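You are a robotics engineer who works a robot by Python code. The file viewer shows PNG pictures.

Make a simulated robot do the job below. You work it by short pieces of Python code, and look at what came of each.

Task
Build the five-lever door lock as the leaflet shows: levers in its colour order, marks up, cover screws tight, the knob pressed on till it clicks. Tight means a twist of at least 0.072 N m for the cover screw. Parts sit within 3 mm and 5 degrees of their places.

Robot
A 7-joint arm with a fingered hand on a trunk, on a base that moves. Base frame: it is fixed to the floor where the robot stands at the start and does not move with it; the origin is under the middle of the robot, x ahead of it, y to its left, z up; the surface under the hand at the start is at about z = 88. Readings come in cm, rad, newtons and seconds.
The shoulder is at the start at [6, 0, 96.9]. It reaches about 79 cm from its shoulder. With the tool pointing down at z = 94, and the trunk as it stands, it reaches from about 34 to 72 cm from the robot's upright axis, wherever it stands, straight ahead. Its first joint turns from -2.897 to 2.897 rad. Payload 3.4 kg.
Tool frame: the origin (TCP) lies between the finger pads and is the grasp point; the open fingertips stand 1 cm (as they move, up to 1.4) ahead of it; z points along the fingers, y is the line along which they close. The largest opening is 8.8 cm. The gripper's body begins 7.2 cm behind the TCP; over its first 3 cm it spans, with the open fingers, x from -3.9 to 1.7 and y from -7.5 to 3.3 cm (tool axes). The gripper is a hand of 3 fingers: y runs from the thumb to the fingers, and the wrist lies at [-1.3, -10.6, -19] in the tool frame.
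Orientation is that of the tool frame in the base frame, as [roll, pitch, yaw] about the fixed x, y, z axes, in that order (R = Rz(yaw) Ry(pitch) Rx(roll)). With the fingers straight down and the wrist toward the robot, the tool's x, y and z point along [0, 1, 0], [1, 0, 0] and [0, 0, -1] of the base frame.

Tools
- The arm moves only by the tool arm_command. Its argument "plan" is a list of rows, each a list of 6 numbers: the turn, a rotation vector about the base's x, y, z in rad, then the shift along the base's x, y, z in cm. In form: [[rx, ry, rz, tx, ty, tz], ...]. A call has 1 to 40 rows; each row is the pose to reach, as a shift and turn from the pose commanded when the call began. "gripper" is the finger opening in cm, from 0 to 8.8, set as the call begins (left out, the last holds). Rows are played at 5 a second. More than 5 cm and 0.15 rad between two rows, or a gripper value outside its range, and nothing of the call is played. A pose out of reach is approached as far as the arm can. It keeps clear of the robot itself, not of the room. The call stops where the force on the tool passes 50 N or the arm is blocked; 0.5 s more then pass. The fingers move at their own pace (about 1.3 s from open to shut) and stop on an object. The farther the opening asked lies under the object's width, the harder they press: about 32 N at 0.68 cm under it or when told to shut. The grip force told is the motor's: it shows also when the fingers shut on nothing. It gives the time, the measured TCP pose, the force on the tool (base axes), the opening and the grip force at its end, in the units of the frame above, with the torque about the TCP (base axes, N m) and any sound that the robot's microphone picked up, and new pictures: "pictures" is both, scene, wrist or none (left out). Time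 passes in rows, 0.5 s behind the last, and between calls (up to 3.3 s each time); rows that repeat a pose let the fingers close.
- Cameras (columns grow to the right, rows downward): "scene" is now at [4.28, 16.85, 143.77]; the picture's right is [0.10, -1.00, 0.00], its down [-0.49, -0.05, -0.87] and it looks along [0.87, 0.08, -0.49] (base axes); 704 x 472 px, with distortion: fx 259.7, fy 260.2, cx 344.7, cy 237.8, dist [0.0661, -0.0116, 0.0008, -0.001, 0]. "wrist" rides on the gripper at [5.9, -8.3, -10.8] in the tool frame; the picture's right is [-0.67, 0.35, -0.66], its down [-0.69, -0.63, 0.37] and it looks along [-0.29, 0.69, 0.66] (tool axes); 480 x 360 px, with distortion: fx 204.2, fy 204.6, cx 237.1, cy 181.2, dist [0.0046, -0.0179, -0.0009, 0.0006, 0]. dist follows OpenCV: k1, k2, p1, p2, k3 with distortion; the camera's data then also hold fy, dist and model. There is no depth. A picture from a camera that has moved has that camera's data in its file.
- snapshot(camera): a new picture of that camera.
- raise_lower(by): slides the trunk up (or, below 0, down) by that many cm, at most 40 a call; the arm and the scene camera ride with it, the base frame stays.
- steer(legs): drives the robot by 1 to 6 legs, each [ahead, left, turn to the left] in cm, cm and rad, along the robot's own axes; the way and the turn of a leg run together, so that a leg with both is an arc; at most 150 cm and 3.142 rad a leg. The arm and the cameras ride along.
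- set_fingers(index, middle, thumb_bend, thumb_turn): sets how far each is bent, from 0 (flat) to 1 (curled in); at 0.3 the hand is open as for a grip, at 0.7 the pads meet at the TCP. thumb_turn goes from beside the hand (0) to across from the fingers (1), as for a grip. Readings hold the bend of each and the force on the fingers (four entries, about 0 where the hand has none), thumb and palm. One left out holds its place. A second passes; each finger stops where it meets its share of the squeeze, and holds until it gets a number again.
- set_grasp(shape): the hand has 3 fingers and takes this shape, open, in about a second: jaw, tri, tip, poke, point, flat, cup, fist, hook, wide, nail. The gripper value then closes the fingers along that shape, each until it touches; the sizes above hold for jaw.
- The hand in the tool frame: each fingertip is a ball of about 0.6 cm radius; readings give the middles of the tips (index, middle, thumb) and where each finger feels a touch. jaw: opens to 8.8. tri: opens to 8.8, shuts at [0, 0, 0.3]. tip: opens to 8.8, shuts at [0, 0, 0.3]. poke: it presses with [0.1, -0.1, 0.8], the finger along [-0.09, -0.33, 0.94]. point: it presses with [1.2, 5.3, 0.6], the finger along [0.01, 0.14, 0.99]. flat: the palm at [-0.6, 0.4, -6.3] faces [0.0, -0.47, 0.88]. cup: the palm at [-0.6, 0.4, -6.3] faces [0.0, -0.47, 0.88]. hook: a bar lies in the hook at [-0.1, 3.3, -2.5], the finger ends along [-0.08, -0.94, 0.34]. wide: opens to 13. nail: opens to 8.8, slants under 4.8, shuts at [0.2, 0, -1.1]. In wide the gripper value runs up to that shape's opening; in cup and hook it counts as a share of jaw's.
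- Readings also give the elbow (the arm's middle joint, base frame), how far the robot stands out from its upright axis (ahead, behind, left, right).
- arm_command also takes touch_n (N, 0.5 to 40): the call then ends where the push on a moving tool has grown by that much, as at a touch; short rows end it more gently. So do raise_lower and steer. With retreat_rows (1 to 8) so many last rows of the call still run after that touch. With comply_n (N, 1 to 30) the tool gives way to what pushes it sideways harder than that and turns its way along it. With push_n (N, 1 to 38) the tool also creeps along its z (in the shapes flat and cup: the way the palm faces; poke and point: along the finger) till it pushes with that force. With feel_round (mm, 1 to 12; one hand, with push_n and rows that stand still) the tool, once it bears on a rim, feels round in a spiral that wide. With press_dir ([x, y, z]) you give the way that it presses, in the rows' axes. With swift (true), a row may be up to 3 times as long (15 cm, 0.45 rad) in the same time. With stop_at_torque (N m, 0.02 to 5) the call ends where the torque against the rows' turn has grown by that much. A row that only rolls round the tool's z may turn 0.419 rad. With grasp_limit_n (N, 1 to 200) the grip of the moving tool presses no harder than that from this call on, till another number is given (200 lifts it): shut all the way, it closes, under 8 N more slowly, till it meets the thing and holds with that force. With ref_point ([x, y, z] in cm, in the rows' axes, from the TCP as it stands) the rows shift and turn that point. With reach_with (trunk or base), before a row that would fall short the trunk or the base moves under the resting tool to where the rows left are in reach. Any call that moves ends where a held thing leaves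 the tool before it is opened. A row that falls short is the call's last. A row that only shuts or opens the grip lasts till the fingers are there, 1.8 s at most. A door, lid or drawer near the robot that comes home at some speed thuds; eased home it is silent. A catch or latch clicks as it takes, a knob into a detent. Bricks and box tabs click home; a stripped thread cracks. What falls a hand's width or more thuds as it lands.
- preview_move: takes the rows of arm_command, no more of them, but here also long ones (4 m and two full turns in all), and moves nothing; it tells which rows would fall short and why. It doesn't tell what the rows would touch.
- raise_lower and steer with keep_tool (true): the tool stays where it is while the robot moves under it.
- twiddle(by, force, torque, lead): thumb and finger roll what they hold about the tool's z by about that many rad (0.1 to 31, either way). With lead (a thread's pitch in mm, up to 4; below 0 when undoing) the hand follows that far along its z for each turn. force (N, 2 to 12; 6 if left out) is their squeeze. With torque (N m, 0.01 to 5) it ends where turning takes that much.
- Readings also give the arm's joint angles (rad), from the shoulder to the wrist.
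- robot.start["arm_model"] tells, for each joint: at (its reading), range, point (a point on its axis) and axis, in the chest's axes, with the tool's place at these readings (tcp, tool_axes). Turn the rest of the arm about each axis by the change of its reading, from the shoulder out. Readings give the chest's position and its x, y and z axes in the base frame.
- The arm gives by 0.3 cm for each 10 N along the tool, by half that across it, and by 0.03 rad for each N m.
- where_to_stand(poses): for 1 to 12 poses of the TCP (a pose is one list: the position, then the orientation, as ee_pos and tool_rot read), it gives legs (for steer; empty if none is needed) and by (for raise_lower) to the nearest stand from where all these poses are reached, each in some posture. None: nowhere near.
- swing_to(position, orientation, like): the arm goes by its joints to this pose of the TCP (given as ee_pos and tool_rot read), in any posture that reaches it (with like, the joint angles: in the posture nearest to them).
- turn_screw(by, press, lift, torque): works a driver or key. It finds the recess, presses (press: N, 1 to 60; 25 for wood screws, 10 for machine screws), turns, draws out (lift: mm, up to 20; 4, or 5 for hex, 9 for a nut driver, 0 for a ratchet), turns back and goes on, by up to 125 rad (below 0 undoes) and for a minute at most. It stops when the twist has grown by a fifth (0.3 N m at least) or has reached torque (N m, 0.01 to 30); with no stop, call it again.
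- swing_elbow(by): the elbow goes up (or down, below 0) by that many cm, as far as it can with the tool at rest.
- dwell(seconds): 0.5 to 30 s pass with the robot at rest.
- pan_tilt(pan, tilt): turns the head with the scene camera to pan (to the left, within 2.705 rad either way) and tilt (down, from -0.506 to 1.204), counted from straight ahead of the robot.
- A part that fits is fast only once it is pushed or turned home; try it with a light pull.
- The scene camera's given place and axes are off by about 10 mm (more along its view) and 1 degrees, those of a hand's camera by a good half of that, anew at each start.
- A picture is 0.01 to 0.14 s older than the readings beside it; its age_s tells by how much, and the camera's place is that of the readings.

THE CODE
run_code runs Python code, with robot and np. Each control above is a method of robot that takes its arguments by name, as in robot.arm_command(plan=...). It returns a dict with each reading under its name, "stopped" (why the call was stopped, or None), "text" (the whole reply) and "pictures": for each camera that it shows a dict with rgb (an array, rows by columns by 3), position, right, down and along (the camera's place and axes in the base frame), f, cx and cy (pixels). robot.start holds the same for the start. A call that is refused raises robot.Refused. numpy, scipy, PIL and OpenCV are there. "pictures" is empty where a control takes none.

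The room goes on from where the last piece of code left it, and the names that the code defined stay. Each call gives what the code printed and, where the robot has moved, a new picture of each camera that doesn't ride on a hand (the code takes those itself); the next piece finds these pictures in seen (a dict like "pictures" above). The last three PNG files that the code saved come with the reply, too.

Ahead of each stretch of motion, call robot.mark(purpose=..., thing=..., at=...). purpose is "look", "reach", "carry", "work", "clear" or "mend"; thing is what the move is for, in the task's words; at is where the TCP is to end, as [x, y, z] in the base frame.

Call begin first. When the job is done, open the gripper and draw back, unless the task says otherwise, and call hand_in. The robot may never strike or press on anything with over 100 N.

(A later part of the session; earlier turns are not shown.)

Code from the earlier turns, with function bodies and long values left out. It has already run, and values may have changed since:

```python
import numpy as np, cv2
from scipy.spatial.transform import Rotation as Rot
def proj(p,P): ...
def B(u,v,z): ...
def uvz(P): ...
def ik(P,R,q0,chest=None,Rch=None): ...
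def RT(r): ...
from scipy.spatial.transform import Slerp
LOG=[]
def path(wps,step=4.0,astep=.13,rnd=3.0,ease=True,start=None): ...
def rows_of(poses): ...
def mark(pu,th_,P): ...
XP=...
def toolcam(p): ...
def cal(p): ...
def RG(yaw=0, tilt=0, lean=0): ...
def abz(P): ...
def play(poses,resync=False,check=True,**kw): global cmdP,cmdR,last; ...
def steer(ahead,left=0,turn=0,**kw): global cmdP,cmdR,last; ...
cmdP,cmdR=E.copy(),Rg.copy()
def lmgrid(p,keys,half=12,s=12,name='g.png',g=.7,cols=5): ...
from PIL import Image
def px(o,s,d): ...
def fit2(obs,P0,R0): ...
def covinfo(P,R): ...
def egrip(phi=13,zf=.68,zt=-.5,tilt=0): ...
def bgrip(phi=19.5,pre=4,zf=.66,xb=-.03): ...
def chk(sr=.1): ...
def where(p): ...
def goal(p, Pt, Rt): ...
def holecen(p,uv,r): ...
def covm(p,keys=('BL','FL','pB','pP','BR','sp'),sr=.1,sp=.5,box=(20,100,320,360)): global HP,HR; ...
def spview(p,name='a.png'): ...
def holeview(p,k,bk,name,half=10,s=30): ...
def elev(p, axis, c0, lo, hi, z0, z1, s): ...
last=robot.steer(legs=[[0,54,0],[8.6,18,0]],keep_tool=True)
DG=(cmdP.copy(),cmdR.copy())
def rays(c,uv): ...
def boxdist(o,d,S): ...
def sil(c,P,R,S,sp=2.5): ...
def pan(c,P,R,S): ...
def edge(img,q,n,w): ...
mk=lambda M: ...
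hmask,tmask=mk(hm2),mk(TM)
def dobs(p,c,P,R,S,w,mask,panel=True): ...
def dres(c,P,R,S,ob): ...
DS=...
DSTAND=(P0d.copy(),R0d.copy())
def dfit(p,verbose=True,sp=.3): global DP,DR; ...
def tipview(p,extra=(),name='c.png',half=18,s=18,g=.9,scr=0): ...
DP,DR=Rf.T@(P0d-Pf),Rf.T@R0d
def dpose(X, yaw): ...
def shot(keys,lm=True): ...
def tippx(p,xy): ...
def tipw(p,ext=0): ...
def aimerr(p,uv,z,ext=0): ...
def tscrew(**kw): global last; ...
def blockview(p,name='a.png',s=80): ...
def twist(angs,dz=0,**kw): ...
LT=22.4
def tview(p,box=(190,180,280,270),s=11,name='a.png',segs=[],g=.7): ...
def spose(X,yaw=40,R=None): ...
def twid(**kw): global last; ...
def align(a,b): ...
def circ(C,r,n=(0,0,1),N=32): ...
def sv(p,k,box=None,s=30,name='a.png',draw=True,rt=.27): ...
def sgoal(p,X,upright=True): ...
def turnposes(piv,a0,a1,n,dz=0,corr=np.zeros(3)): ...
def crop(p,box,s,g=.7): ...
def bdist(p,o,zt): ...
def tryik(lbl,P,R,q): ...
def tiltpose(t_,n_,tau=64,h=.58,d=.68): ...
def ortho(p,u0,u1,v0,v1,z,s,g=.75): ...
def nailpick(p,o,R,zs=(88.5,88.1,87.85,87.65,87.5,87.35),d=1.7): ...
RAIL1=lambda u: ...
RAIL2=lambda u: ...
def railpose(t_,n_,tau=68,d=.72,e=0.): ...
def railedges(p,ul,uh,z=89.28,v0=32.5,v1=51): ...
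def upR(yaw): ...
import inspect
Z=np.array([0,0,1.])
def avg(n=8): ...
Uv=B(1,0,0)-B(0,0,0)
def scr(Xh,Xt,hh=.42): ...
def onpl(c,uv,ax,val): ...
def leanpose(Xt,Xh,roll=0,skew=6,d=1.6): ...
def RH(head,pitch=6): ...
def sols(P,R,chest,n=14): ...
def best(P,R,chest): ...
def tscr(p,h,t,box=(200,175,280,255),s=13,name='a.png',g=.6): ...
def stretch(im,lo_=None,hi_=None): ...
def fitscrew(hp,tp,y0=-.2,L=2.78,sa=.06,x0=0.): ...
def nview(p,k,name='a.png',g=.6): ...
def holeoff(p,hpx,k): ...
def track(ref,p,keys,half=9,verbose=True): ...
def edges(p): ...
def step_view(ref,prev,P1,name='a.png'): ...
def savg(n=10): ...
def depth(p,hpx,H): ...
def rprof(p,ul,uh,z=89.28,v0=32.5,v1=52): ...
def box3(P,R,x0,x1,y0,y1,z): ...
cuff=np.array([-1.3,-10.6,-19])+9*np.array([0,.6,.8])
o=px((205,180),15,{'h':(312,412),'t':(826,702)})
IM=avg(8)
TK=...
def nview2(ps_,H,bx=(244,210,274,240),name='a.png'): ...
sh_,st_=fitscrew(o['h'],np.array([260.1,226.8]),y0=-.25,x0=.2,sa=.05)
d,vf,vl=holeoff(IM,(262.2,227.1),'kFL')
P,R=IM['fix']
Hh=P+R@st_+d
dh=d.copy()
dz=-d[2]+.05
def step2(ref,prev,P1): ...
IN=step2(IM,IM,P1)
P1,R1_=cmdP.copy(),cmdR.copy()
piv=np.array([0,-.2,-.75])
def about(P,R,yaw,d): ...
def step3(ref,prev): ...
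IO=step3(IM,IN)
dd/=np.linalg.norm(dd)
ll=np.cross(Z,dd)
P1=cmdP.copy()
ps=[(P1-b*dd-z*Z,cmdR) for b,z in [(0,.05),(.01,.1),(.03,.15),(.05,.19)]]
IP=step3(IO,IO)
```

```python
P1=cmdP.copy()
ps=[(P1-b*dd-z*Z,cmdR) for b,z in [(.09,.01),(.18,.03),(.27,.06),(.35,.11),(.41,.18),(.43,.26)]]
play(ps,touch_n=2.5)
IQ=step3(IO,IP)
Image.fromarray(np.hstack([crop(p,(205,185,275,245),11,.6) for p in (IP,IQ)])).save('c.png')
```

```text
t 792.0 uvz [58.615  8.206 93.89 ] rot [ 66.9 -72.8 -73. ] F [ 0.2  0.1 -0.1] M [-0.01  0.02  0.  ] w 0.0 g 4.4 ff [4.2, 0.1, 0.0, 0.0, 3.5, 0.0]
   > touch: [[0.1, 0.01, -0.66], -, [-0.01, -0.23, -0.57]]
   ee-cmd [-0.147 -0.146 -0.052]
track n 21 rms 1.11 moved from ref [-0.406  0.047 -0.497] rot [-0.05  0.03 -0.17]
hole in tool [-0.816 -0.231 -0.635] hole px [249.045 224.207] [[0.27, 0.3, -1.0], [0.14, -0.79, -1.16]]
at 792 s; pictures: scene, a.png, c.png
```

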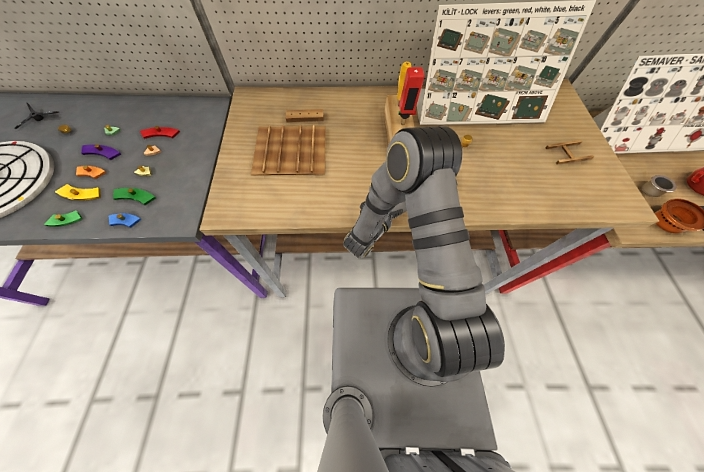

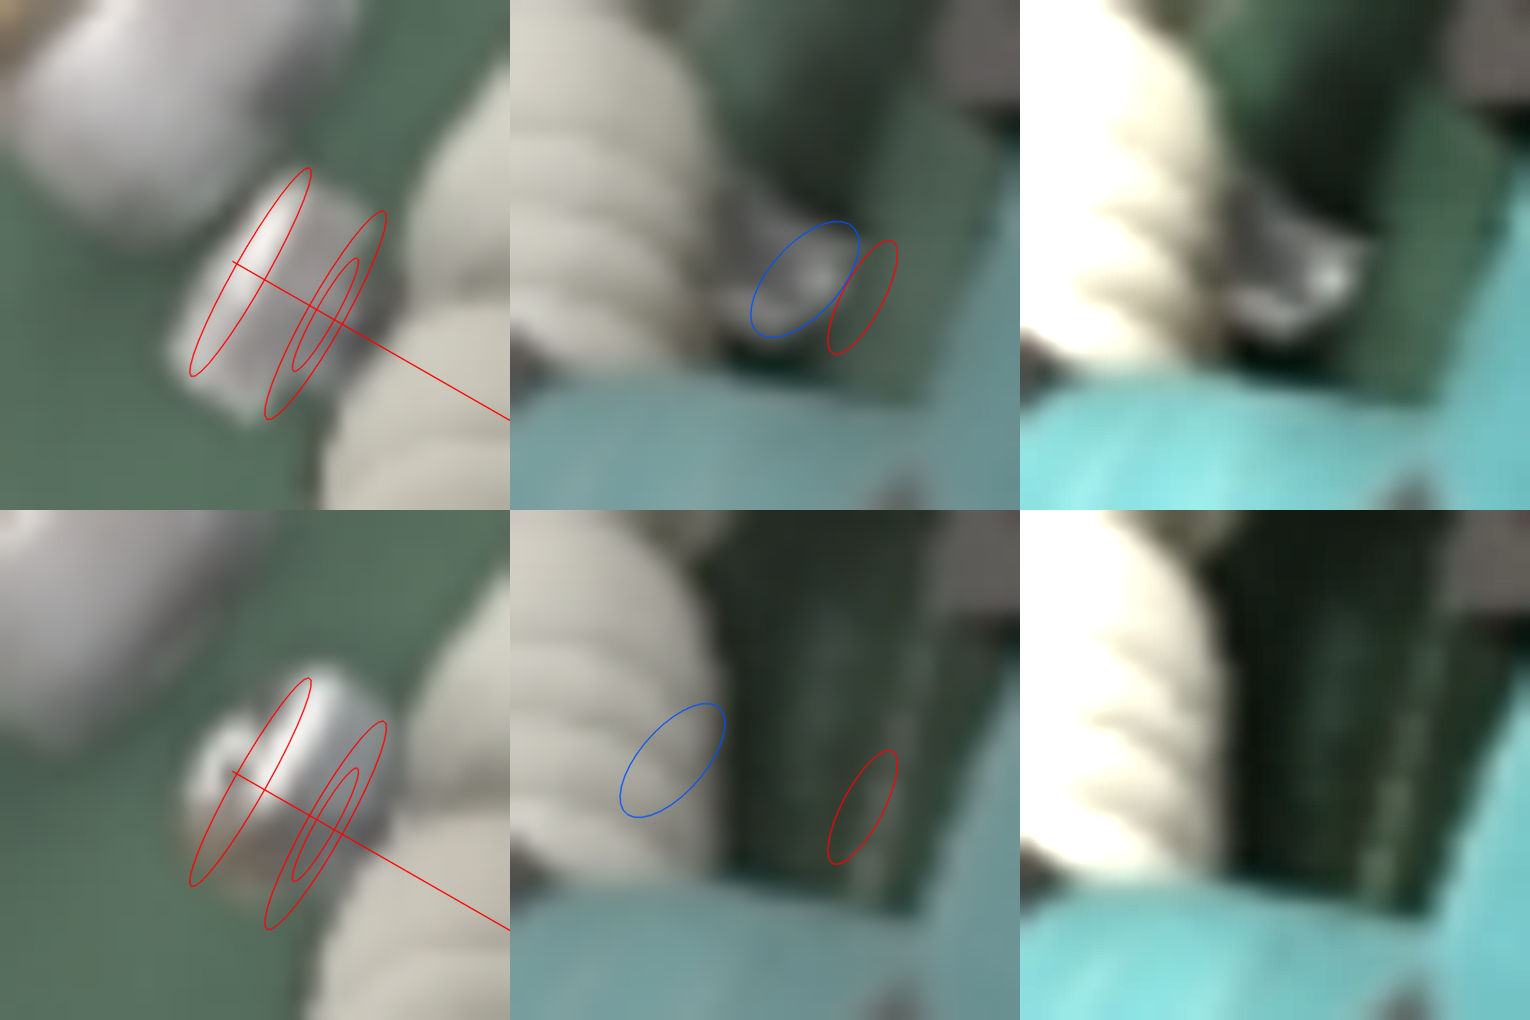

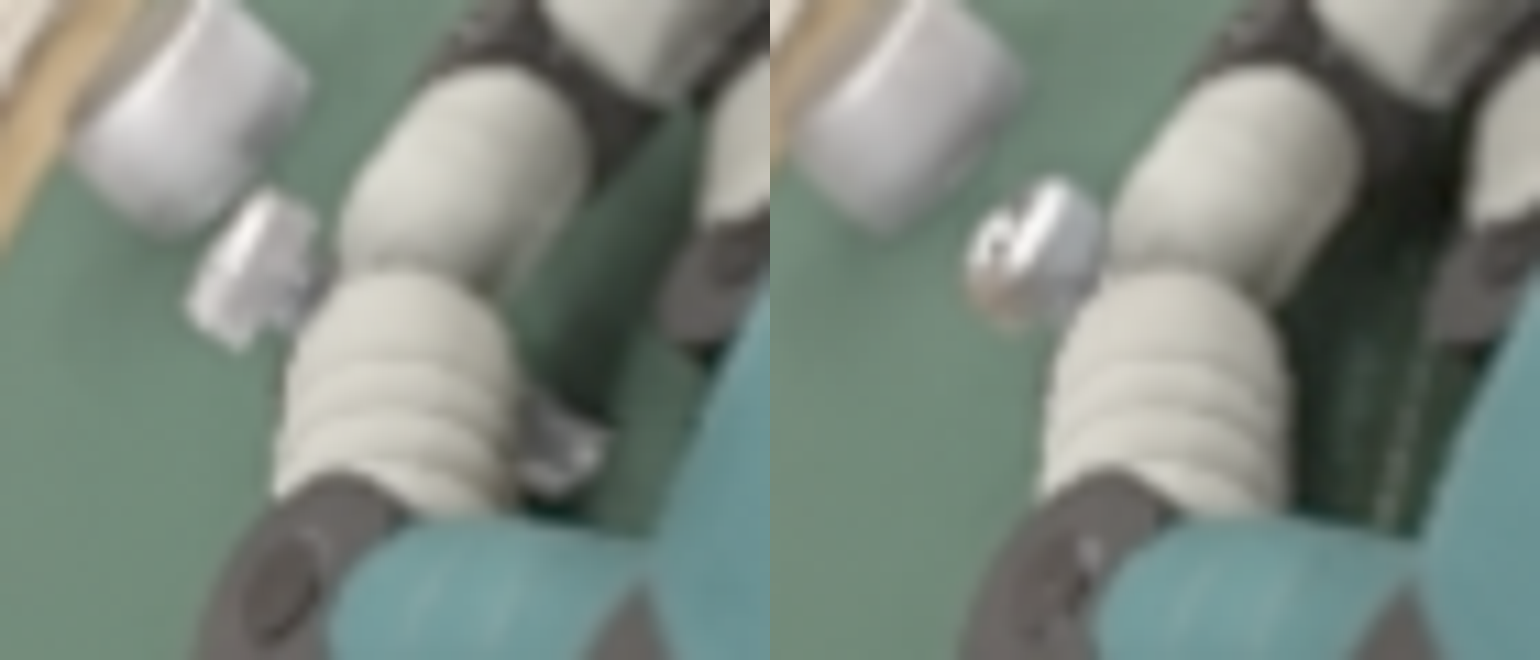

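```python
P1=cmdP.copy()
play([(P1-z*Z,cmdR) for z in (.07,.14,.2)],touch_n=1.8)
P1=cmdP.copy()
ps=[(P1-b*dd+z*Z,cmdR) for b,z in [(0,0),(0,.04),(.1,.1),(.35,.2),(.8,.35),(1.4,.6),(1.9,1.2)]]
mark('clear','cover screw',ps[-1][0])
play(ps,gripper=1.6,grasp_limit_n=8)
IR=avg(3);IR['fix']=(IR['ee'],IR['R'])
Image.fromarray(IR['rgb']).resize((1440,1080),Image.BICUBIC).save('c.png')
```

```text
t 792.9 uvz [58.7    8.283 93.7  ] rot [ 66.9 -72.8 -73. ] F [-0.1  0.   0.8] M [-0.02 -0.01  0.02] w 0.0 g 4.4 ff [3.4, 0.1, 0.0, 0.0, 3.6, 0.0]
   > touch: [[0.11, 0.03, -0.64], -, [0.09, -0.44, -0.59]]
   ee-cmd [-0.063 -0.07  -0.042]
t 795.5 uvz [56.795  8.476 94.76 ] rot [ 66.9 -72.8 -73. ] F [-0.4  0.4  0.1] M [-0.02  0.01  0.03] w 1.71 g 0.1 ff [0.1, 0.0, 0.0, 0.0, 0.1, 0.0]
   ee-cmd [-0.075 -0.042 -0.182]
at 796 s; pictures: scene, c.png
```

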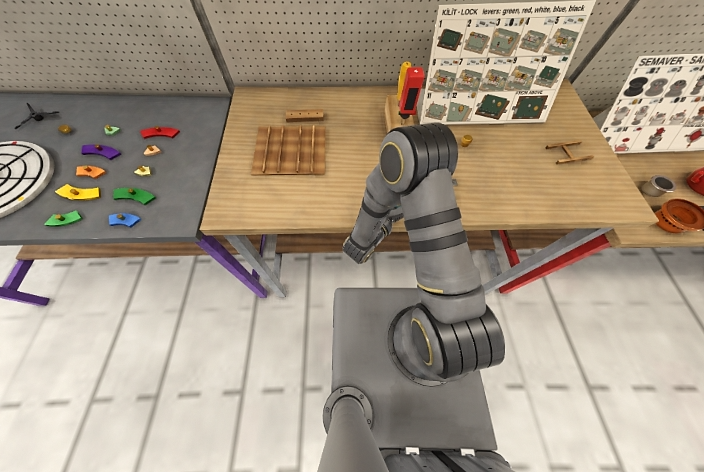

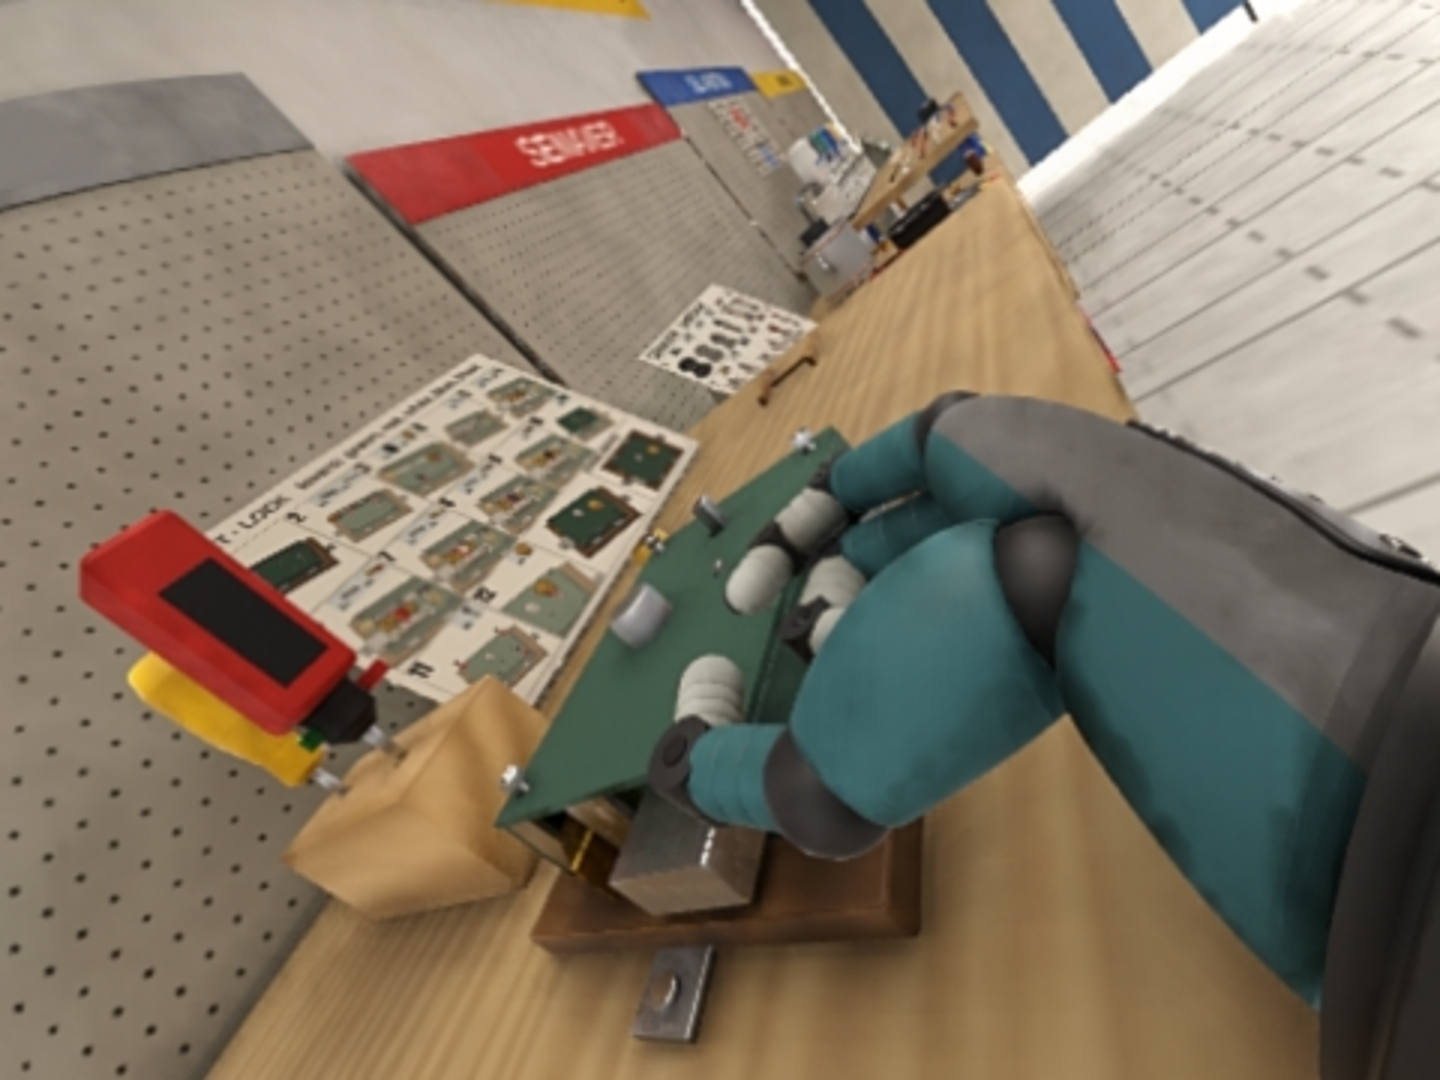

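```python
print('DG',DG if not isinstance(DG,np.ndarray) else uvz(DG),'DSTAND',uvz(DSTAND[0]),DSTAND[1],'DP',DP,'DR',DR,'LT',LT)
for l in LOG:
    r=l[2]
    if 425<r['time_s']<545:
        R_=RT(r);t=r['text'];extra=[x for x in t.split('\n') if not any(x.startswith(k) for k in ('time_s','ee_pos','tool_rot','ft_force','wrist_torque','width','grip_force','shape','bend','finger','touch','joint','elbow','trunk','robot x','stands','chest','head pan','mean'))]
        print(r['time_s'],r['shape'],r['width'],r['grip_force'],np.round(uvz(r['ee_pos']),1),np.round(r['ft_force'],1),np.round(r['joint angles'],1),extra)
```

```text
DG (array([ 78.613,  19.46 , 106.355]), array([[-0.199,  0.98 ,  0.   ],
       [ 0.98 ,  0.199,  0.   ],
       [ 0.   ,  0.   , -1.   ]])) DSTAND [ 80.883   5.496 110.609] [[ 0.978 -0.207  0.003]
 [ 0.207  0.978 -0.007]
 [-0.002  0.007  1.   ]] DP [ 0.065 -0.304 -4.146] DR [[-0.054  0.998 -0.029]
 [ 0.998  0.054 -0.013]
 [-0.011 -0.03  -0.999]] LT 22.4
508.8 jaw 2.87 32.0 [ 93.5  33.4 109.5] [ 0.1  0.  -3.2] [-0.3  0.7 -0.4  1.   0.6  0.9 -0.5] []
510.9 jaw 2.87 31.9 [ 93.4  33.2 108.3] [-0.8  0.  -0.2] [-0.3  0.7 -0.4  1.   0.6  0.9 -0.5] []
512.4 jaw 2.87 32.1 [ 93.5  33.3 109.2] [-0.3 -0.1 -3.2] [-0.3  0.7 -0.4  1.   0.6  0.9 -0.5] []
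515.0 jaw 2.87 32.3 [ 93.2  33.3 108.2] [ 0.2  0.5 -0.2] [-0.3  0.7 -0.4  1.   0.6  0.9 -0.5] ["stopped in row 10: the force on the tool changed by as much as was asked; the commanded pose now lies on the row's line, as far along as the tool got"]
517.0 jaw 2.87 32.1 [ 93.5  33.  108.4] [ 0.   0.3 -2.8] [-0.7  0.9 -0.9  1.   0.3  1.   0.6] []
518.5 jaw 2.87 31.7 [ 93.3  32.9 108.4] [ 1.2  0.1 -0.4] [-0.7  0.9 -0.9  1.   0.3  1.   0.6] ["stopped in row 5: the force on the tool changed by as much as was asked; the commanded pose now lies on the row's line, as far along as the tool got"]
520.1 jaw 2.87 31.8 [ 93.4  33.  109.5] [ 1.1  0.  -2.7] [-0.6  0.9 -0.9  0.9  0.3  1.   0.6] []
523.1 jaw 2.88 32.1 [ 93.3  32.9 108.3] [ 0.  -0.1  0.3] [-0.7  0.9 -0.9  1.   0.3  1.   0.6] ["stopped in row 11: the force on the tool changed by as much as was asked; the commanded pose now lies on the row's line, as far along as the tool got"]
524.6 jaw 2.9 32.0 [ 93.3  33.  108.2] [0.8 0.6 8.2] [-0.7  0.9 -0.9  1.   0.3  1.   0.6] []
528.4 jaw 2.89 32.3 [ 93.3  32.9 109.3] [-0.6 -0.1 -3. ] [-0.7  0.9 -0.9  0.9  0.3  1.   0.6] []
530.6 jaw 2.88 31.7 [ 93.5  33.1 112.3] [-0.9  0.5 -3.3] [-0.3  0.7 -0.5  0.9  0.5  1.  -0.4] []
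534.4 jaw 2.71 31.9 [ 81.5   6.  113.8] [-0.9  0.5 -3.7] [ 0.   0.4 -0.6  1.4  0.6  0.9 -0.8] []
536.7 jaw 3.05 22.3 [ 81.2   5.4 113.7] [-0.2 -0.5 -3.2] [ 0.1  0.4 -0.6  1.4  0.7  1.  -1. ] []
540.9 jaw 3.13 22.1 [ 81.3   5.5 106.6] [ 0.4  0.3 -0.6] [ 0.1  0.4 -0.5  1.6  0.8  0.8 -1. ] ["stopped in row 14: the force on the tool changed by as much as was asked; the commanded pose now lies on the row's line, as far along as the tool got"]
542.5 jaw 6.31 0.1 [ 81.2   5.4 106.6] [0.6 0.5 0. ] [ 0.1  0.4 -0.5  1.6  0.8  0.8 -1. ] []
543.9 jaw 6.31 0.1 [ 81.1   5.5 113.2] [ 0.8  0.4 -0.4] [ 0.1  0.4 -0.6  1.4  0.6  0.9 -0.9] []
at 796 s; pictures: none, as the robot has not moved
```

```python
for l in LOG:
    r=l[2]
    if 395<r['time_s']<509:
        R_=RT(r);t=r['text'];extra=[x[:160] for x in t.split('\n') if not any(x.startswith(k) for k in ('time_s','ee_pos','tool_rot','ft_force','wrist_torque','width','grip_force','shape','bend','finger','touch','joint','elbow','trunk','robot x','stands','chest','head pan','mean'))]
        print(r['time_s'],r['shape'],r['width'],r['grip_force'],np.round(uvz(r['ee_pos']),1),np.round(r['ft_force'],1),np.round(r['joint angles'],1),extra)
ch0=np.array(last['chest position']);print(uvz(ch0),last['joint angles'])
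for cu,cv in [(24,7.8),(28,7.8),(28,16)]:
    ch=B(cu,cv,ch0[2]);print('chest',cu,cv)
    for nm,(P,R) in {'drv':(DG[0],DG[1]),'drvUp':(DG[0]+7.6*Z,DG[1]),'FL20':(XP['kFL']+19*Z,RG(20)),'FR20':(XP['kFR']+19*Z,RG(20)),'BL20':(XP['kBL']+19*Z,RG(20)),'BR20':(XP['kBR']+19*Z,RG(20)),'knob':(B(78.9,-16.2,90),RG(20)),'post':(XP['post']+1*Z,RG(20))}.items():
        W=P+R@np.array([-1.3,-10.6,-19]);print('  ',nm,np.round(uvz(W),0),round(np.linalg.norm(W-ch-6*Uv),1),best(P,R,ch))
```

```text
406.0 jaw 6.2 0.0 [ 80.8   5.4 112.6] [-0.9 -0.3 -0.9] [ 0.   0.3 -0.6  1.5  0.7  0.9 -0.9] []
409.8 jaw 6.2 0.0 [ 80.9   5.5 106.5] [ 0.2  0.  -0.6] [ 0.   0.4 -0.6  1.6  0.8  0.7 -1.1] []
411.8 jaw 3.0 32.0 [ 80.9   5.5 106.5] [ 0.2  0.5 -1.2] [ 0.   0.4 -0.6  1.6  0.8  0.7 -1.1] []
413.5 jaw 2.81 31.8 [ 80.9   5.4 114. ] [ 0.8  0.5 -3.8] [-0.   0.3 -0.7  1.5  0.7  0.9 -0.9] []
417.1 jaw 2.8 31.6 [ 93.9  33.5 110. ] [ 0.8 -0.1 -3.5] [-0.4  0.8 -0.5  0.9  0.6  0.9 -0.5] []
418.1 jaw 2.8 32.1 [ 93.6  33.7 109.5] [-0.1  0.  -3. ] [-0.4  0.8 -0.5  1.   0.6  0.9 -0.5] []
508.8 jaw 2.87 32.0 [ 93.5  33.4 109.5] [ 0.1  0.  -3.2] [-0.3  0.7 -0.4  1.   0.6  0.9 -0.5] []
[ 10.971   7.854 110.93 ] [-0.234, 0.916, 0.26, 2.271, 1.115, -1.766, 1.508]
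chest 24 7.8
   drv [ 70.   4. 125.] 42.9 {np.True_: (np.float64(0.86), [-0.48, 0.35, -0.68, 1.71, 0.57, 0.57, -0.52]), np.False_: (np.float64(0.51), [-0.69, 0.44, -0.96, 1.71, -2.35, -0.63, 2.48])}
   drvUp [ 70.   4. 133.] 46.0 {np.True_: (np.float64(1.03), [0.17, 0.23, 0.09, 1.54, 0.07, 0.74, -0.15]), np.False_: (np.float64(0.66), [-0.91, 0.96, -1.73, 1.54, -1.74, -1.25, 2.35])}
   FL20 [ 49.   4. 131.] 27.7 {np.True_: (np.float64(0.17), [0.49, -0.63, 0.2, 2.4, 0.64, 0.92, -0.94]), np.False_: (np.float64(0.17), [1.16, -0.83, 0.6, 2.4, -2.1, -1.23, 1.89])}
   FR20 [ 49. -10. 131.] 32.8 {np.True_: (np.float64(0.38), [-0.63, -0.78, -0.97, 2.18, -0.27, 0.92, -0.6]), np.False_: (np.float64(0.38), [1.17, -0.34, 0.35, 2.18, -2.35, -1.14, 1.66])}
   BL20 [ 59.   4. 131.] 35.1 {np.True_: (np.float64(0.48), [0.23, -0.2, 0.09, 2.08, 0.47, 0.73, -0.76])}
   BR20 [ 59. -10. 131.] 39.3 {np.True_: (np.float64(0.67), [-0.03, -0.02, -0.57, 1.89, 0.61, 0.93, -1.19]), np.False_: (np.float64(0.67), [-0.99, 0.3, -1.72, 1.89, -2.17, -1.12, 1.73])}
   knob [ 69. -21. 109.] 48.9 {np.True_: (np.float64(1.19), [0.63, 0.86, 0.01, 1.36, 0.86, 0.72, -1.59]), np.False_: (np.float64(0.93), [0.12, 1.04, -0.8, 1.36, -1.61, -1.07, 1.37])}
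   post [ 53.  -8. 115.] 28.3 {np.True_: (np.float64(0.19), [0.13, 0.1, -0.46, 2.37, 1.18, 0.6, -1.93]), np.False_: (np.float64(0.19), [0.27, 0.1, -0.32, 2.37, -1.97, -0.59, 1.22])}
chest 28 7.8
   drv [ 70.   4. 125.] 39.2 {np.True_: (np.float64(0.67), [0.11, 0.14, 0.01, 1.89, 0.17, 0.47, -0.26]), np.False_: (np.float64(0.59), [1.29, 0.93, 1.67, 1.89, 1.8, -0.93, -2.41])}
   drvUp [ 70.   4. 133.] 42.6 {np.True_: (np.float64(0.84), [0.13, 0.08, 0.04, 1.72, 0.12, 0.7, -0.19]), np.False_: (np.float64(0.69), [-1.04, 1.0, -1.87, 1.73, -1.7, -1.31, 2.26])}
   FL20 [ 49.   4. 131.] 25.2 {np.True_: (np.float64(0.07), [-0.16, -0.84, -0.25, 2.5, 0.08, 0.87, -0.45]), np.False_: (np.float64(0.03), [-1.31, 1.41, -2.49, 2.5, -1.76, -1.98, 1.61])}
   FR20 [ 49. -10. 131.] 30.7 {np.True_: (np.float64(0.29), [0.26, -0.5, -0.47, 2.27, 0.4, 1.03, -1.23]), np.False_: (np.float64(0.29), [0.69, -0.44, -0.14, 2.27, -2.54, -1.11, 1.74])}
   BL20 [ 59.   4. 131.] 32.0 {np.True_: (np.float64(0.35), [0.62, -0.4, 0.38, 2.22, 0.67, 0.83, -0.93]), np.False_: (np.float64(0.35), [0.94, -0.47, 0.62, 2.22, -2.3, -0.92, 2.09])}
   BR20 [ 59. -10. 131.] 36.5 {np.True_: (np.float64(0.54), [0.16, -0.16, -0.41, 2.02, 0.57, 0.93, -1.21]), np.False_: (np.float64(0.42), [0.9, -0.15, 0.27, 2.02, -2.45, -0.99, 1.84])}
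   knob [ 69. -21. 109.] 45.7 {np.True_: (np.float64(1.01), [1.24, 0.93, 0.78, 1.56, -0.03, 0.52, -1.13]), np.False_: (np.float64(1.01), [0.23, 0.86, -0.6, 1.56, -1.75, -0.96, 1.25])}
   post [ 53.  -8. 115.] 25.1 {np.False_: (np.float64(0.07), [2.22, 0.67, 1.64, 2.5, 2.77, -0.34, 2.42]), np.True_: (np.float64(0.07), [0.29, -0.02, -0.39, 2.5, 1.12, 0.6, -1.97])}
chest 28 16
   drv [ 70.   4. 125.] 40.8 {np.True_: (np.float64(0.75), [1.2, 0.36, 1.03, 1.81, -0.22, 0.52, -0.17]), np.False_: (np.float64(0.75), [-0.81, 0.93, -1.62, 1.82, -1.62, -1.16, 1.96])}
   drvUp [ 70.   4. 133.] 44.1 {np.True_: (np.float64(0.92), [0.42, 0.14, 0.12, 1.65, 0.27, 0.76, -0.48]), np.False_: (np.float64(0.77), [-0.82, 0.54, -1.5, 1.65, -2.09, -1.03, 2.22])}
   FL20 [ 49.   4. 131.] 27.7 {np.False_: (np.float64(0.17), [0.95, -0.63, 0.18, 2.39, -2.39, -1.18, 1.76]), np.True_: (np.float64(0.17), [0.32, -0.64, -0.26, 2.39, 0.41, 1.0, -1.08])}
   FR20 [ 49. -10. 131.] 36.1 {np.True_: (np.float64(0.53), [0.38, -0.2, -0.61, 2.04, 0.56, 1.16, -1.54]), np.False_: (np.float64(0.33), [0.6, -0.18, -0.41, 2.04, -2.53, -1.19, 1.57])}
   BL20 [ 59.   4. 131.] 34.0 {np.True_: (np.float64(0.43), [0.21, -0.27, -0.21, 2.13, 0.52, 0.85, -1.04]), np.False_: (np.float64(0.43), [0.84, -0.28, 0.34, 2.13, -2.42, -0.94, 1.95])}
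   BR20 [ 59. -10. 131.] 41.1 {np.True_: (np.float64(0.76), [0.45, 0.06, -0.36, 1.8, 0.7, 1.1, -1.44]), np.False_: (np.float64(0.59), [-0.5, 0.5, -1.61, 1.8, -1.98, -1.42, 1.46])}
   knob [ 69. -21. 109.] 51.3 {np.False_: (np.float64(0.64), [0.72, 0.96, -0.13, 1.19, -2.22, -0.92, 1.44]), np.True_: (np.float64(1.1), [0.79, 0.96, -0.02, 1.19, 0.82, 0.88, -1.66])}
   post [ 53.  -8. 115.] 30.9 {np.True_: (np.float64(0.3), [0.24, 0.22, -0.67, 2.26, 1.13, 0.85, -2.09]), np.False_: (np.float64(0.3), [0.05, 0.27, -0.88, 2.26, -1.96, -0.9, 1.02])}
at 796 s; pictures: none, as the robot has not moved
```

```python
R0=cmdR.copy();Rv=RG(1.5);sl=Slerp([0,1],Rot.from_matrix([R0,Rv]))
wps=[(cmdP+3.5*Z,R0),(B(61,7.5,105),sl(.35).as_matrix()),(B(69.8,5.5,113.5),Rv)]
ps=path(wps,4,.13,3,True);print(len(ps),robot.preview_move(plan=rows_of(ps))['text'])
q=np.array(last['joint angles'])
for P,R in ps[::2]+[ps[-1]]:
    q,e=ik(P,R,q);print(np.round(uvz(P),1),np.round(q,2),round(e,2),'wrist',np.round(uvz(P+R@[-1.3,-10.6,-19]),1),'cuff',np.round(uvz(P+R@cuff),1))
```

```text
20 would fall short: row 7 (row 7: joint 4 at its end (1 is at the shoulder); short by 1.3 cm and 0.122 rad; another posture of the arm reaches the last pose; with reach_with the robot looks for a place from which the rows are in reach)
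fingertips at the last pose, as now bent (base frame): [[69.1, 18.0, 114.4], [67.7, 16.7, 117.4], [66.3, 17.4, 114.6]]
[56.9  8.5 97. ] [-0.22  0.83  0.28  2.31  1.13 -1.75  1.47] 0.0 wrist [38.9 20.7 95.7] cuff [45.6 14.7 95.7]
[ 58.    8.2 100.2] [-0.2   0.62  0.23  2.45  0.99 -1.61  1.26] 0.0 wrist [38.5 18.1 99.9] cuff [45.9 12.9 99.7]
[ 59.3   7.9 102.3] [-0.15  0.41  0.16  2.54  0.79 -1.4   1.03] 0.0 wrist [ 38.7  14.9 103.8] cuff [ 46.7  10.8 103.1]
[ 60.7   7.6 104.5] [ 0.42  0.25  0.6   2.56  0.58 -1.16  0.71] 0.38 wrist [ 39.6  11.8 108.2] cuff [ 48.    8.8 106.8]
[ 62.2   7.2 106.1] [ 0.48  0.06  0.54  2.52  0.41 -0.79  0.61] 0.0 wrist [ 41.4   9.  112.5] cuff [ 49.9   7.  110.2]
[ 63.7   6.9 107.6] [ 0.53 -0.01  0.5   2.39  0.21 -0.45  0.55] 0.0 wrist [ 43.9   6.7 116.8] cuff [ 52.2   5.6 113.5]
[ 65.3   6.5 109.1] [ 0.55 -0.    0.46  2.22 -0.2  -0.14  0.72] 0.0 wrist [ 47.2   5.  121.1] cuff [ 55.    4.5 116.8]
[ 66.8   6.2 110.6] [0.88 0.09 0.8  1.99 0.18 0.17 0.09] 0.0 wrist [ 50.9   3.9 125.4] cuff [ 58.1   3.9 120. ]
[ 68.4   5.8 112.1] [ 0.73  0.22  0.7   1.73 -0.11  0.47  0.13] 0.0 wrist [ 55.1   3.6 129.3] cuff [ 61.5   3.8 122.9]
[ 69.6   5.5 113.3] [ 0.62  0.35  0.67  1.48 -0.25  0.72  0.07] 0.0 wrist [ 58.7   3.8 132.1] cuff [ 64.2   4.  125. ]
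[ 69.8   5.5 113.5] [ 0.6   0.37  0.67  1.44 -0.27  0.76  0.06] 0.0 wrist [ 59.2   3.9 132.5] cuff [ 64.6   4.1 125.3]
at 796 s; pictures: scene
```

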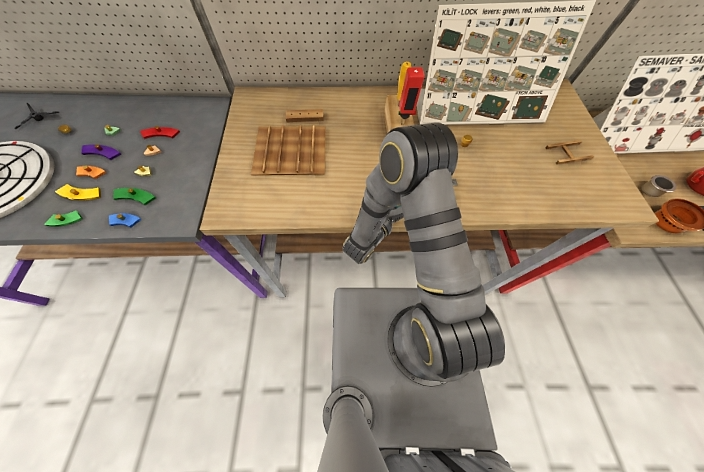

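```python
wps=[(cmdP+3.5*Z+1*Uv,R0),(B(65.5,7.5,104.5),sl(.35).as_matrix()),(B(69.8,5.5,113.5),Rv)]
ps=path(wps,4,.13,3,True);t=robot.preview_move(plan=rows_of(ps))['text'];print(len(ps),t)
if t.startswith('every row'):
    mark('reach','electric driver',B(80.8,5.5,113.5))
    play(ps);print(last['joint angles'])
    IS=avg(3);IS['fix']=(IS['ee'],IS['R'])
    Image.fromarray(IS['rgb']).resize((1200,900),Image.BICUBIC).save('c.png')
```

```text
20 every row is in reach
fingertips at the last pose, as now bent (base frame): [[69.1, 18.0, 114.4], [67.7, 16.7, 117.4], [66.3, 17.4, 114.6]]
t 800.4 uvz [ 69.795   5.443 113.51 ] rot [0.1 0.  1.5] F [-0.7 -0.1  0.2] M [ 0.01 -0.02  0.03] w 1.71 g 0.1 ff [0.1, 0.0, 0.0, 0.0, 0.0, 0.0]
   ee-cmd [-0.005 -0.057  0.01 ]
[0.934, 0.595, 1.232, 1.435, -0.749, 0.876, 0.323]
at 800 s; pictures: scene, c.png
```

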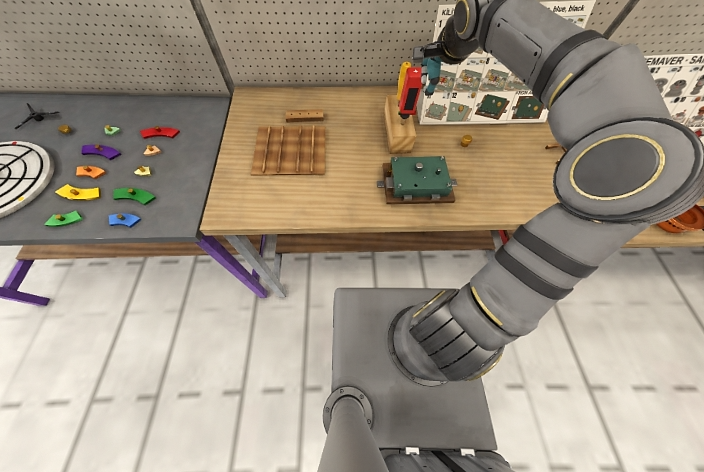

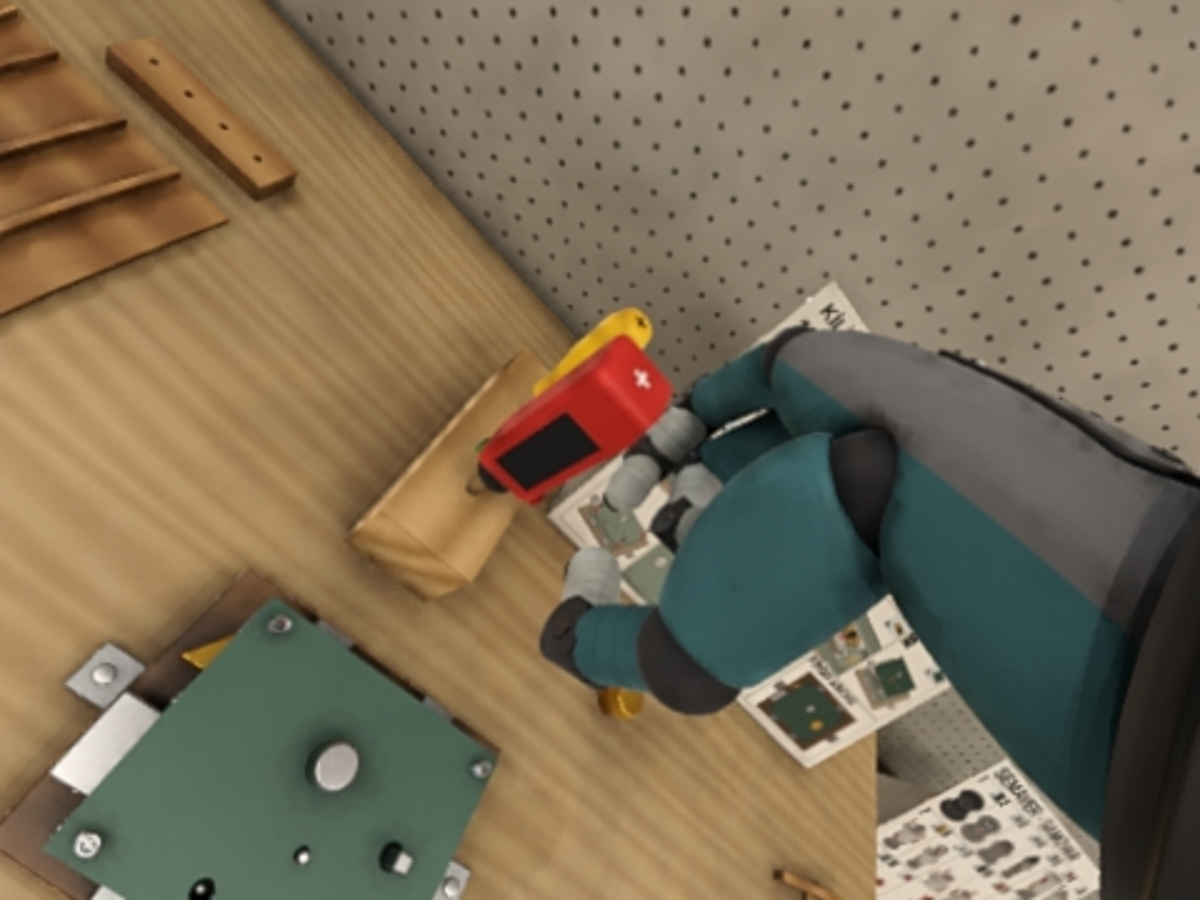

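```python
robot.set_grasp(shape='jaw')
steer(11.0,0.1,0)
cmdR=RT(last)
IT=avg(3);IT['fix']=(IT['ee'],IT['R'])
Pf,Rf=IT['fix'];DP,DR=Rf.T@(DSTAND[0]-Pf),Rf.T@DSTAND[1]
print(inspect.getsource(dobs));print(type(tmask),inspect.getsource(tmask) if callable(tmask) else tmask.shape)
dfit(IT,sp=.5);print('world top',uvz(Pf+Rf@DP),'tip',uvz(tipw(IT)),'axes',[np.round(uvz(Rf@DR[:,i]),3) for i in range(3)])
print(type(DS),len(DS),DS[0])
Image.fromarray(IT['rgb']).resize((1200,900),Image.BICUBIC).save('c.png')
lmgrid(IT,['stH','stFLt','stFRt','dtop','cBL','kbt','tabL','post'],half=14,s=10,cols=4)
```

```text
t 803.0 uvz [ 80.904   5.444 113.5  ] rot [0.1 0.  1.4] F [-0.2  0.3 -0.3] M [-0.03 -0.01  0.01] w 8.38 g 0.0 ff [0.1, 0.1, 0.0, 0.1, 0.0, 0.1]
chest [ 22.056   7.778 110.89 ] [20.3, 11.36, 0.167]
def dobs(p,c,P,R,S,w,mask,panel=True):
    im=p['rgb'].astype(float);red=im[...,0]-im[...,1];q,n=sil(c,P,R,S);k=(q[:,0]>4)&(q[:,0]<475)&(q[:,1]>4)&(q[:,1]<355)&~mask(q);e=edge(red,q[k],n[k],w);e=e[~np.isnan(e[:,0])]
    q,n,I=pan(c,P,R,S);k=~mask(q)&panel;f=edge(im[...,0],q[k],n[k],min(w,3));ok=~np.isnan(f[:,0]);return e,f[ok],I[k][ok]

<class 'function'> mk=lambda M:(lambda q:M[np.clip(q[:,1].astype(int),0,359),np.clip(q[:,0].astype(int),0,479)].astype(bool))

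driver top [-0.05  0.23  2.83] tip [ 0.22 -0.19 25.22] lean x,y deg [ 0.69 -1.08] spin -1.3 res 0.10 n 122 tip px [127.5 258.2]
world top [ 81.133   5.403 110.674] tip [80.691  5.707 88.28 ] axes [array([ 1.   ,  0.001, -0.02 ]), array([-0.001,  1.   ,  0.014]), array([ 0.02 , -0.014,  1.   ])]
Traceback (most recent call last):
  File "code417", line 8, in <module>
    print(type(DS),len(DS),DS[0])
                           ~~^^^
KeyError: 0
at 803 s; pictures: scene
```

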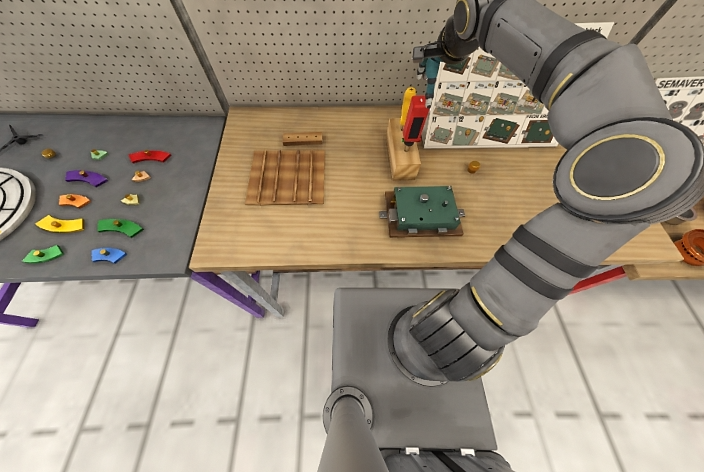

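```python
print(DS);c=toolcam(IT);q,n=sil(c,DP,DR,DS)
im=np.array(Image.fromarray(IT['rgb']).resize((1440,1080),Image.BICUBIC))
for a in q: cv2.circle(im,(int((a[0]+.5)*3),int((a[1]+.5)*3)),2,(0,255,255),-1)
Image.fromarray(im[300:1080,0:1100]).save('c.png')
lmgrid(IT,['stH','stFLt','stFRt','dtop','cBL','kbt','tabL','post'],half=14,s=10,cols=4)
print(last['joint angles'])
```

```text
{'hx': np.float64(2.095198421513351), 'hy': np.float64(2.088509437098087), 'L': np.float64(10.82403931136225), 'r': np.float64(0.6510011379865009), 'px': np.float64(2.089088422483381), 'pw': np.float64(1.2905440016198804), 'p0': np.float64(3.0269813707402875), 'p1': np.float64(9.429464225587116)}
[0.934, 0.595, 1.232, 1.436, -0.749, 0.876, 0.323]
at 803 s; pictures: c.png, g.png
```

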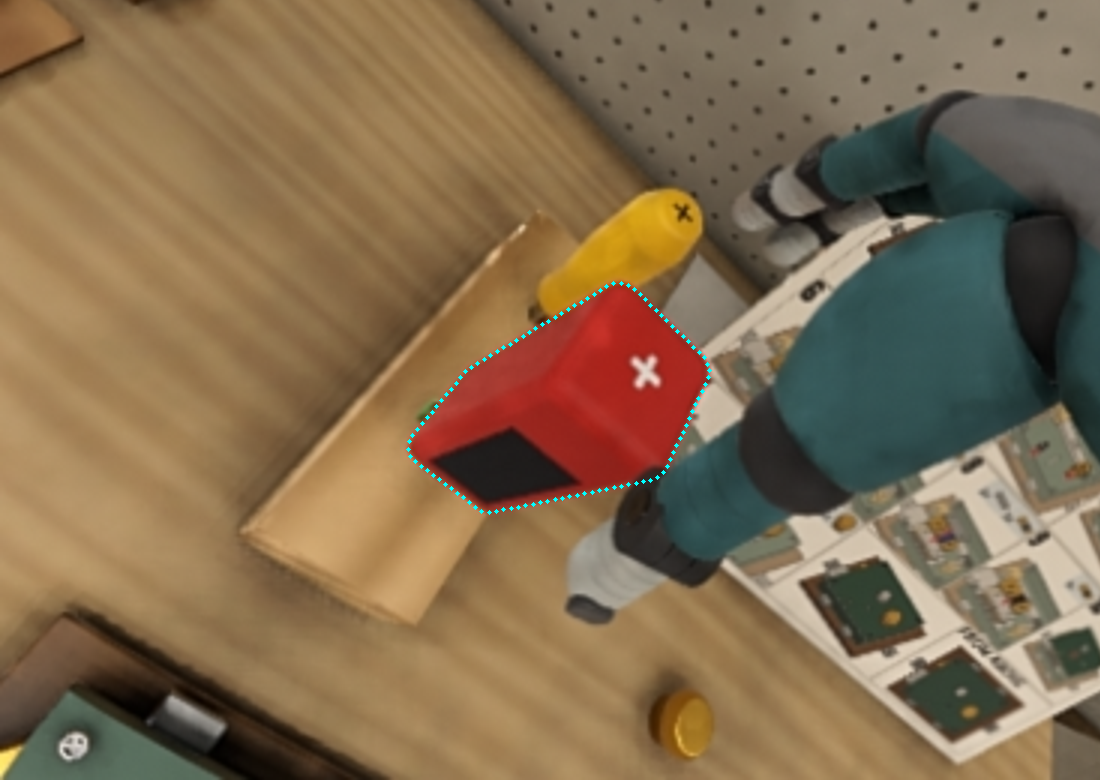

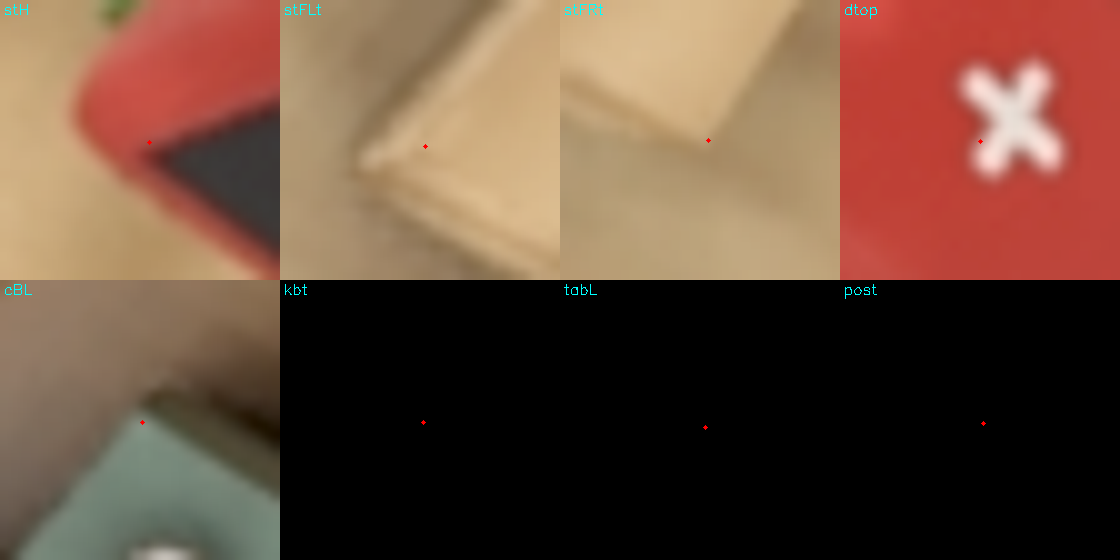

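```python
Pf,Rf=IT['fix'];Dtop=Pf+Rf@DP;Dax=Rf@DR;DSTAND=(Dtop.copy(),Dax.copy())
Rg=np.c_[Dax[:,1],Dax[:,0],-Dax[:,2]];print(np.linalg.det(Rg),np.degrees(Rot.from_matrix(Rg@cmdR.T).as_rotvec()))
Pg=Dtop-Rg@np.array([-.05,-.1,-4.3]);DG2=(Pg.copy(),Rg.copy());print(uvz(Pg))
up=Dax[:,2]
mark('reach','electric driver',Pg)
play([(Pg+up*d,Rg) for d in (6.6,5.6,4,2.4,1.1,.35,0)],gripper=6.2,grasp_limit_n=23,touch_n=4)
if not last['stopped']:
    play([(cmdP,cmdR)]*5,gripper=0.0,grasp_limit_n=23)
    IU=avg(2);IU['fix']=(cmdP,cmdR);DP,DR=cmdR.T@(Dtop-cmdP),cmdR.T@Dax;dfit(IU)
    Image.fromarray(IU['rgb']).resize((1200,900),Image.BICUBIC).save('c.png')
```

```text
0.9999999999999991 [ 0.448  1.2   -1.347]
[ 81.148   5.512 106.374]
t 806.4 uvz [ 81.143   5.473 106.32 ] rot [0.7 1.2 0.2] F [-0.2  0.4  0.1] M [0.03 0.02 0.02] w 6.12 g 0.1 ff [0.0, 0.0, 0.0, 0.0, 0.0, 0.0]
   ee-cmd [-0.005 -0.039 -0.054]
t 808.4 uvz [ 81.149   5.451 106.32 ] rot [0.7 1.2 0.2] F [0.4 0.2 0.1] M [-0.   -0.01  0.  ] w 3.27 g 22.4 ff [13.8, 7.7, 0.0, 0.0, 21.5, 0.1]
   > mean force: [0.03, 0.08, -0.18]
   > touch: [[0.53, 2.03, 0.26], [-1.02, 1.97, 0.27], [0.02, -2.21, 0.19]]
   ee-cmd [ 0.001 -0.061 -0.054]
driver top [-0.03 -0.42 -4.45] tip [-0.13  0.07 17.95] lean x,y deg [-0.26  1.27] spin 0.0 res 0.09 n 122 tip px [147.3 251.6]
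at 808 s; pictures: scene, c.png
```

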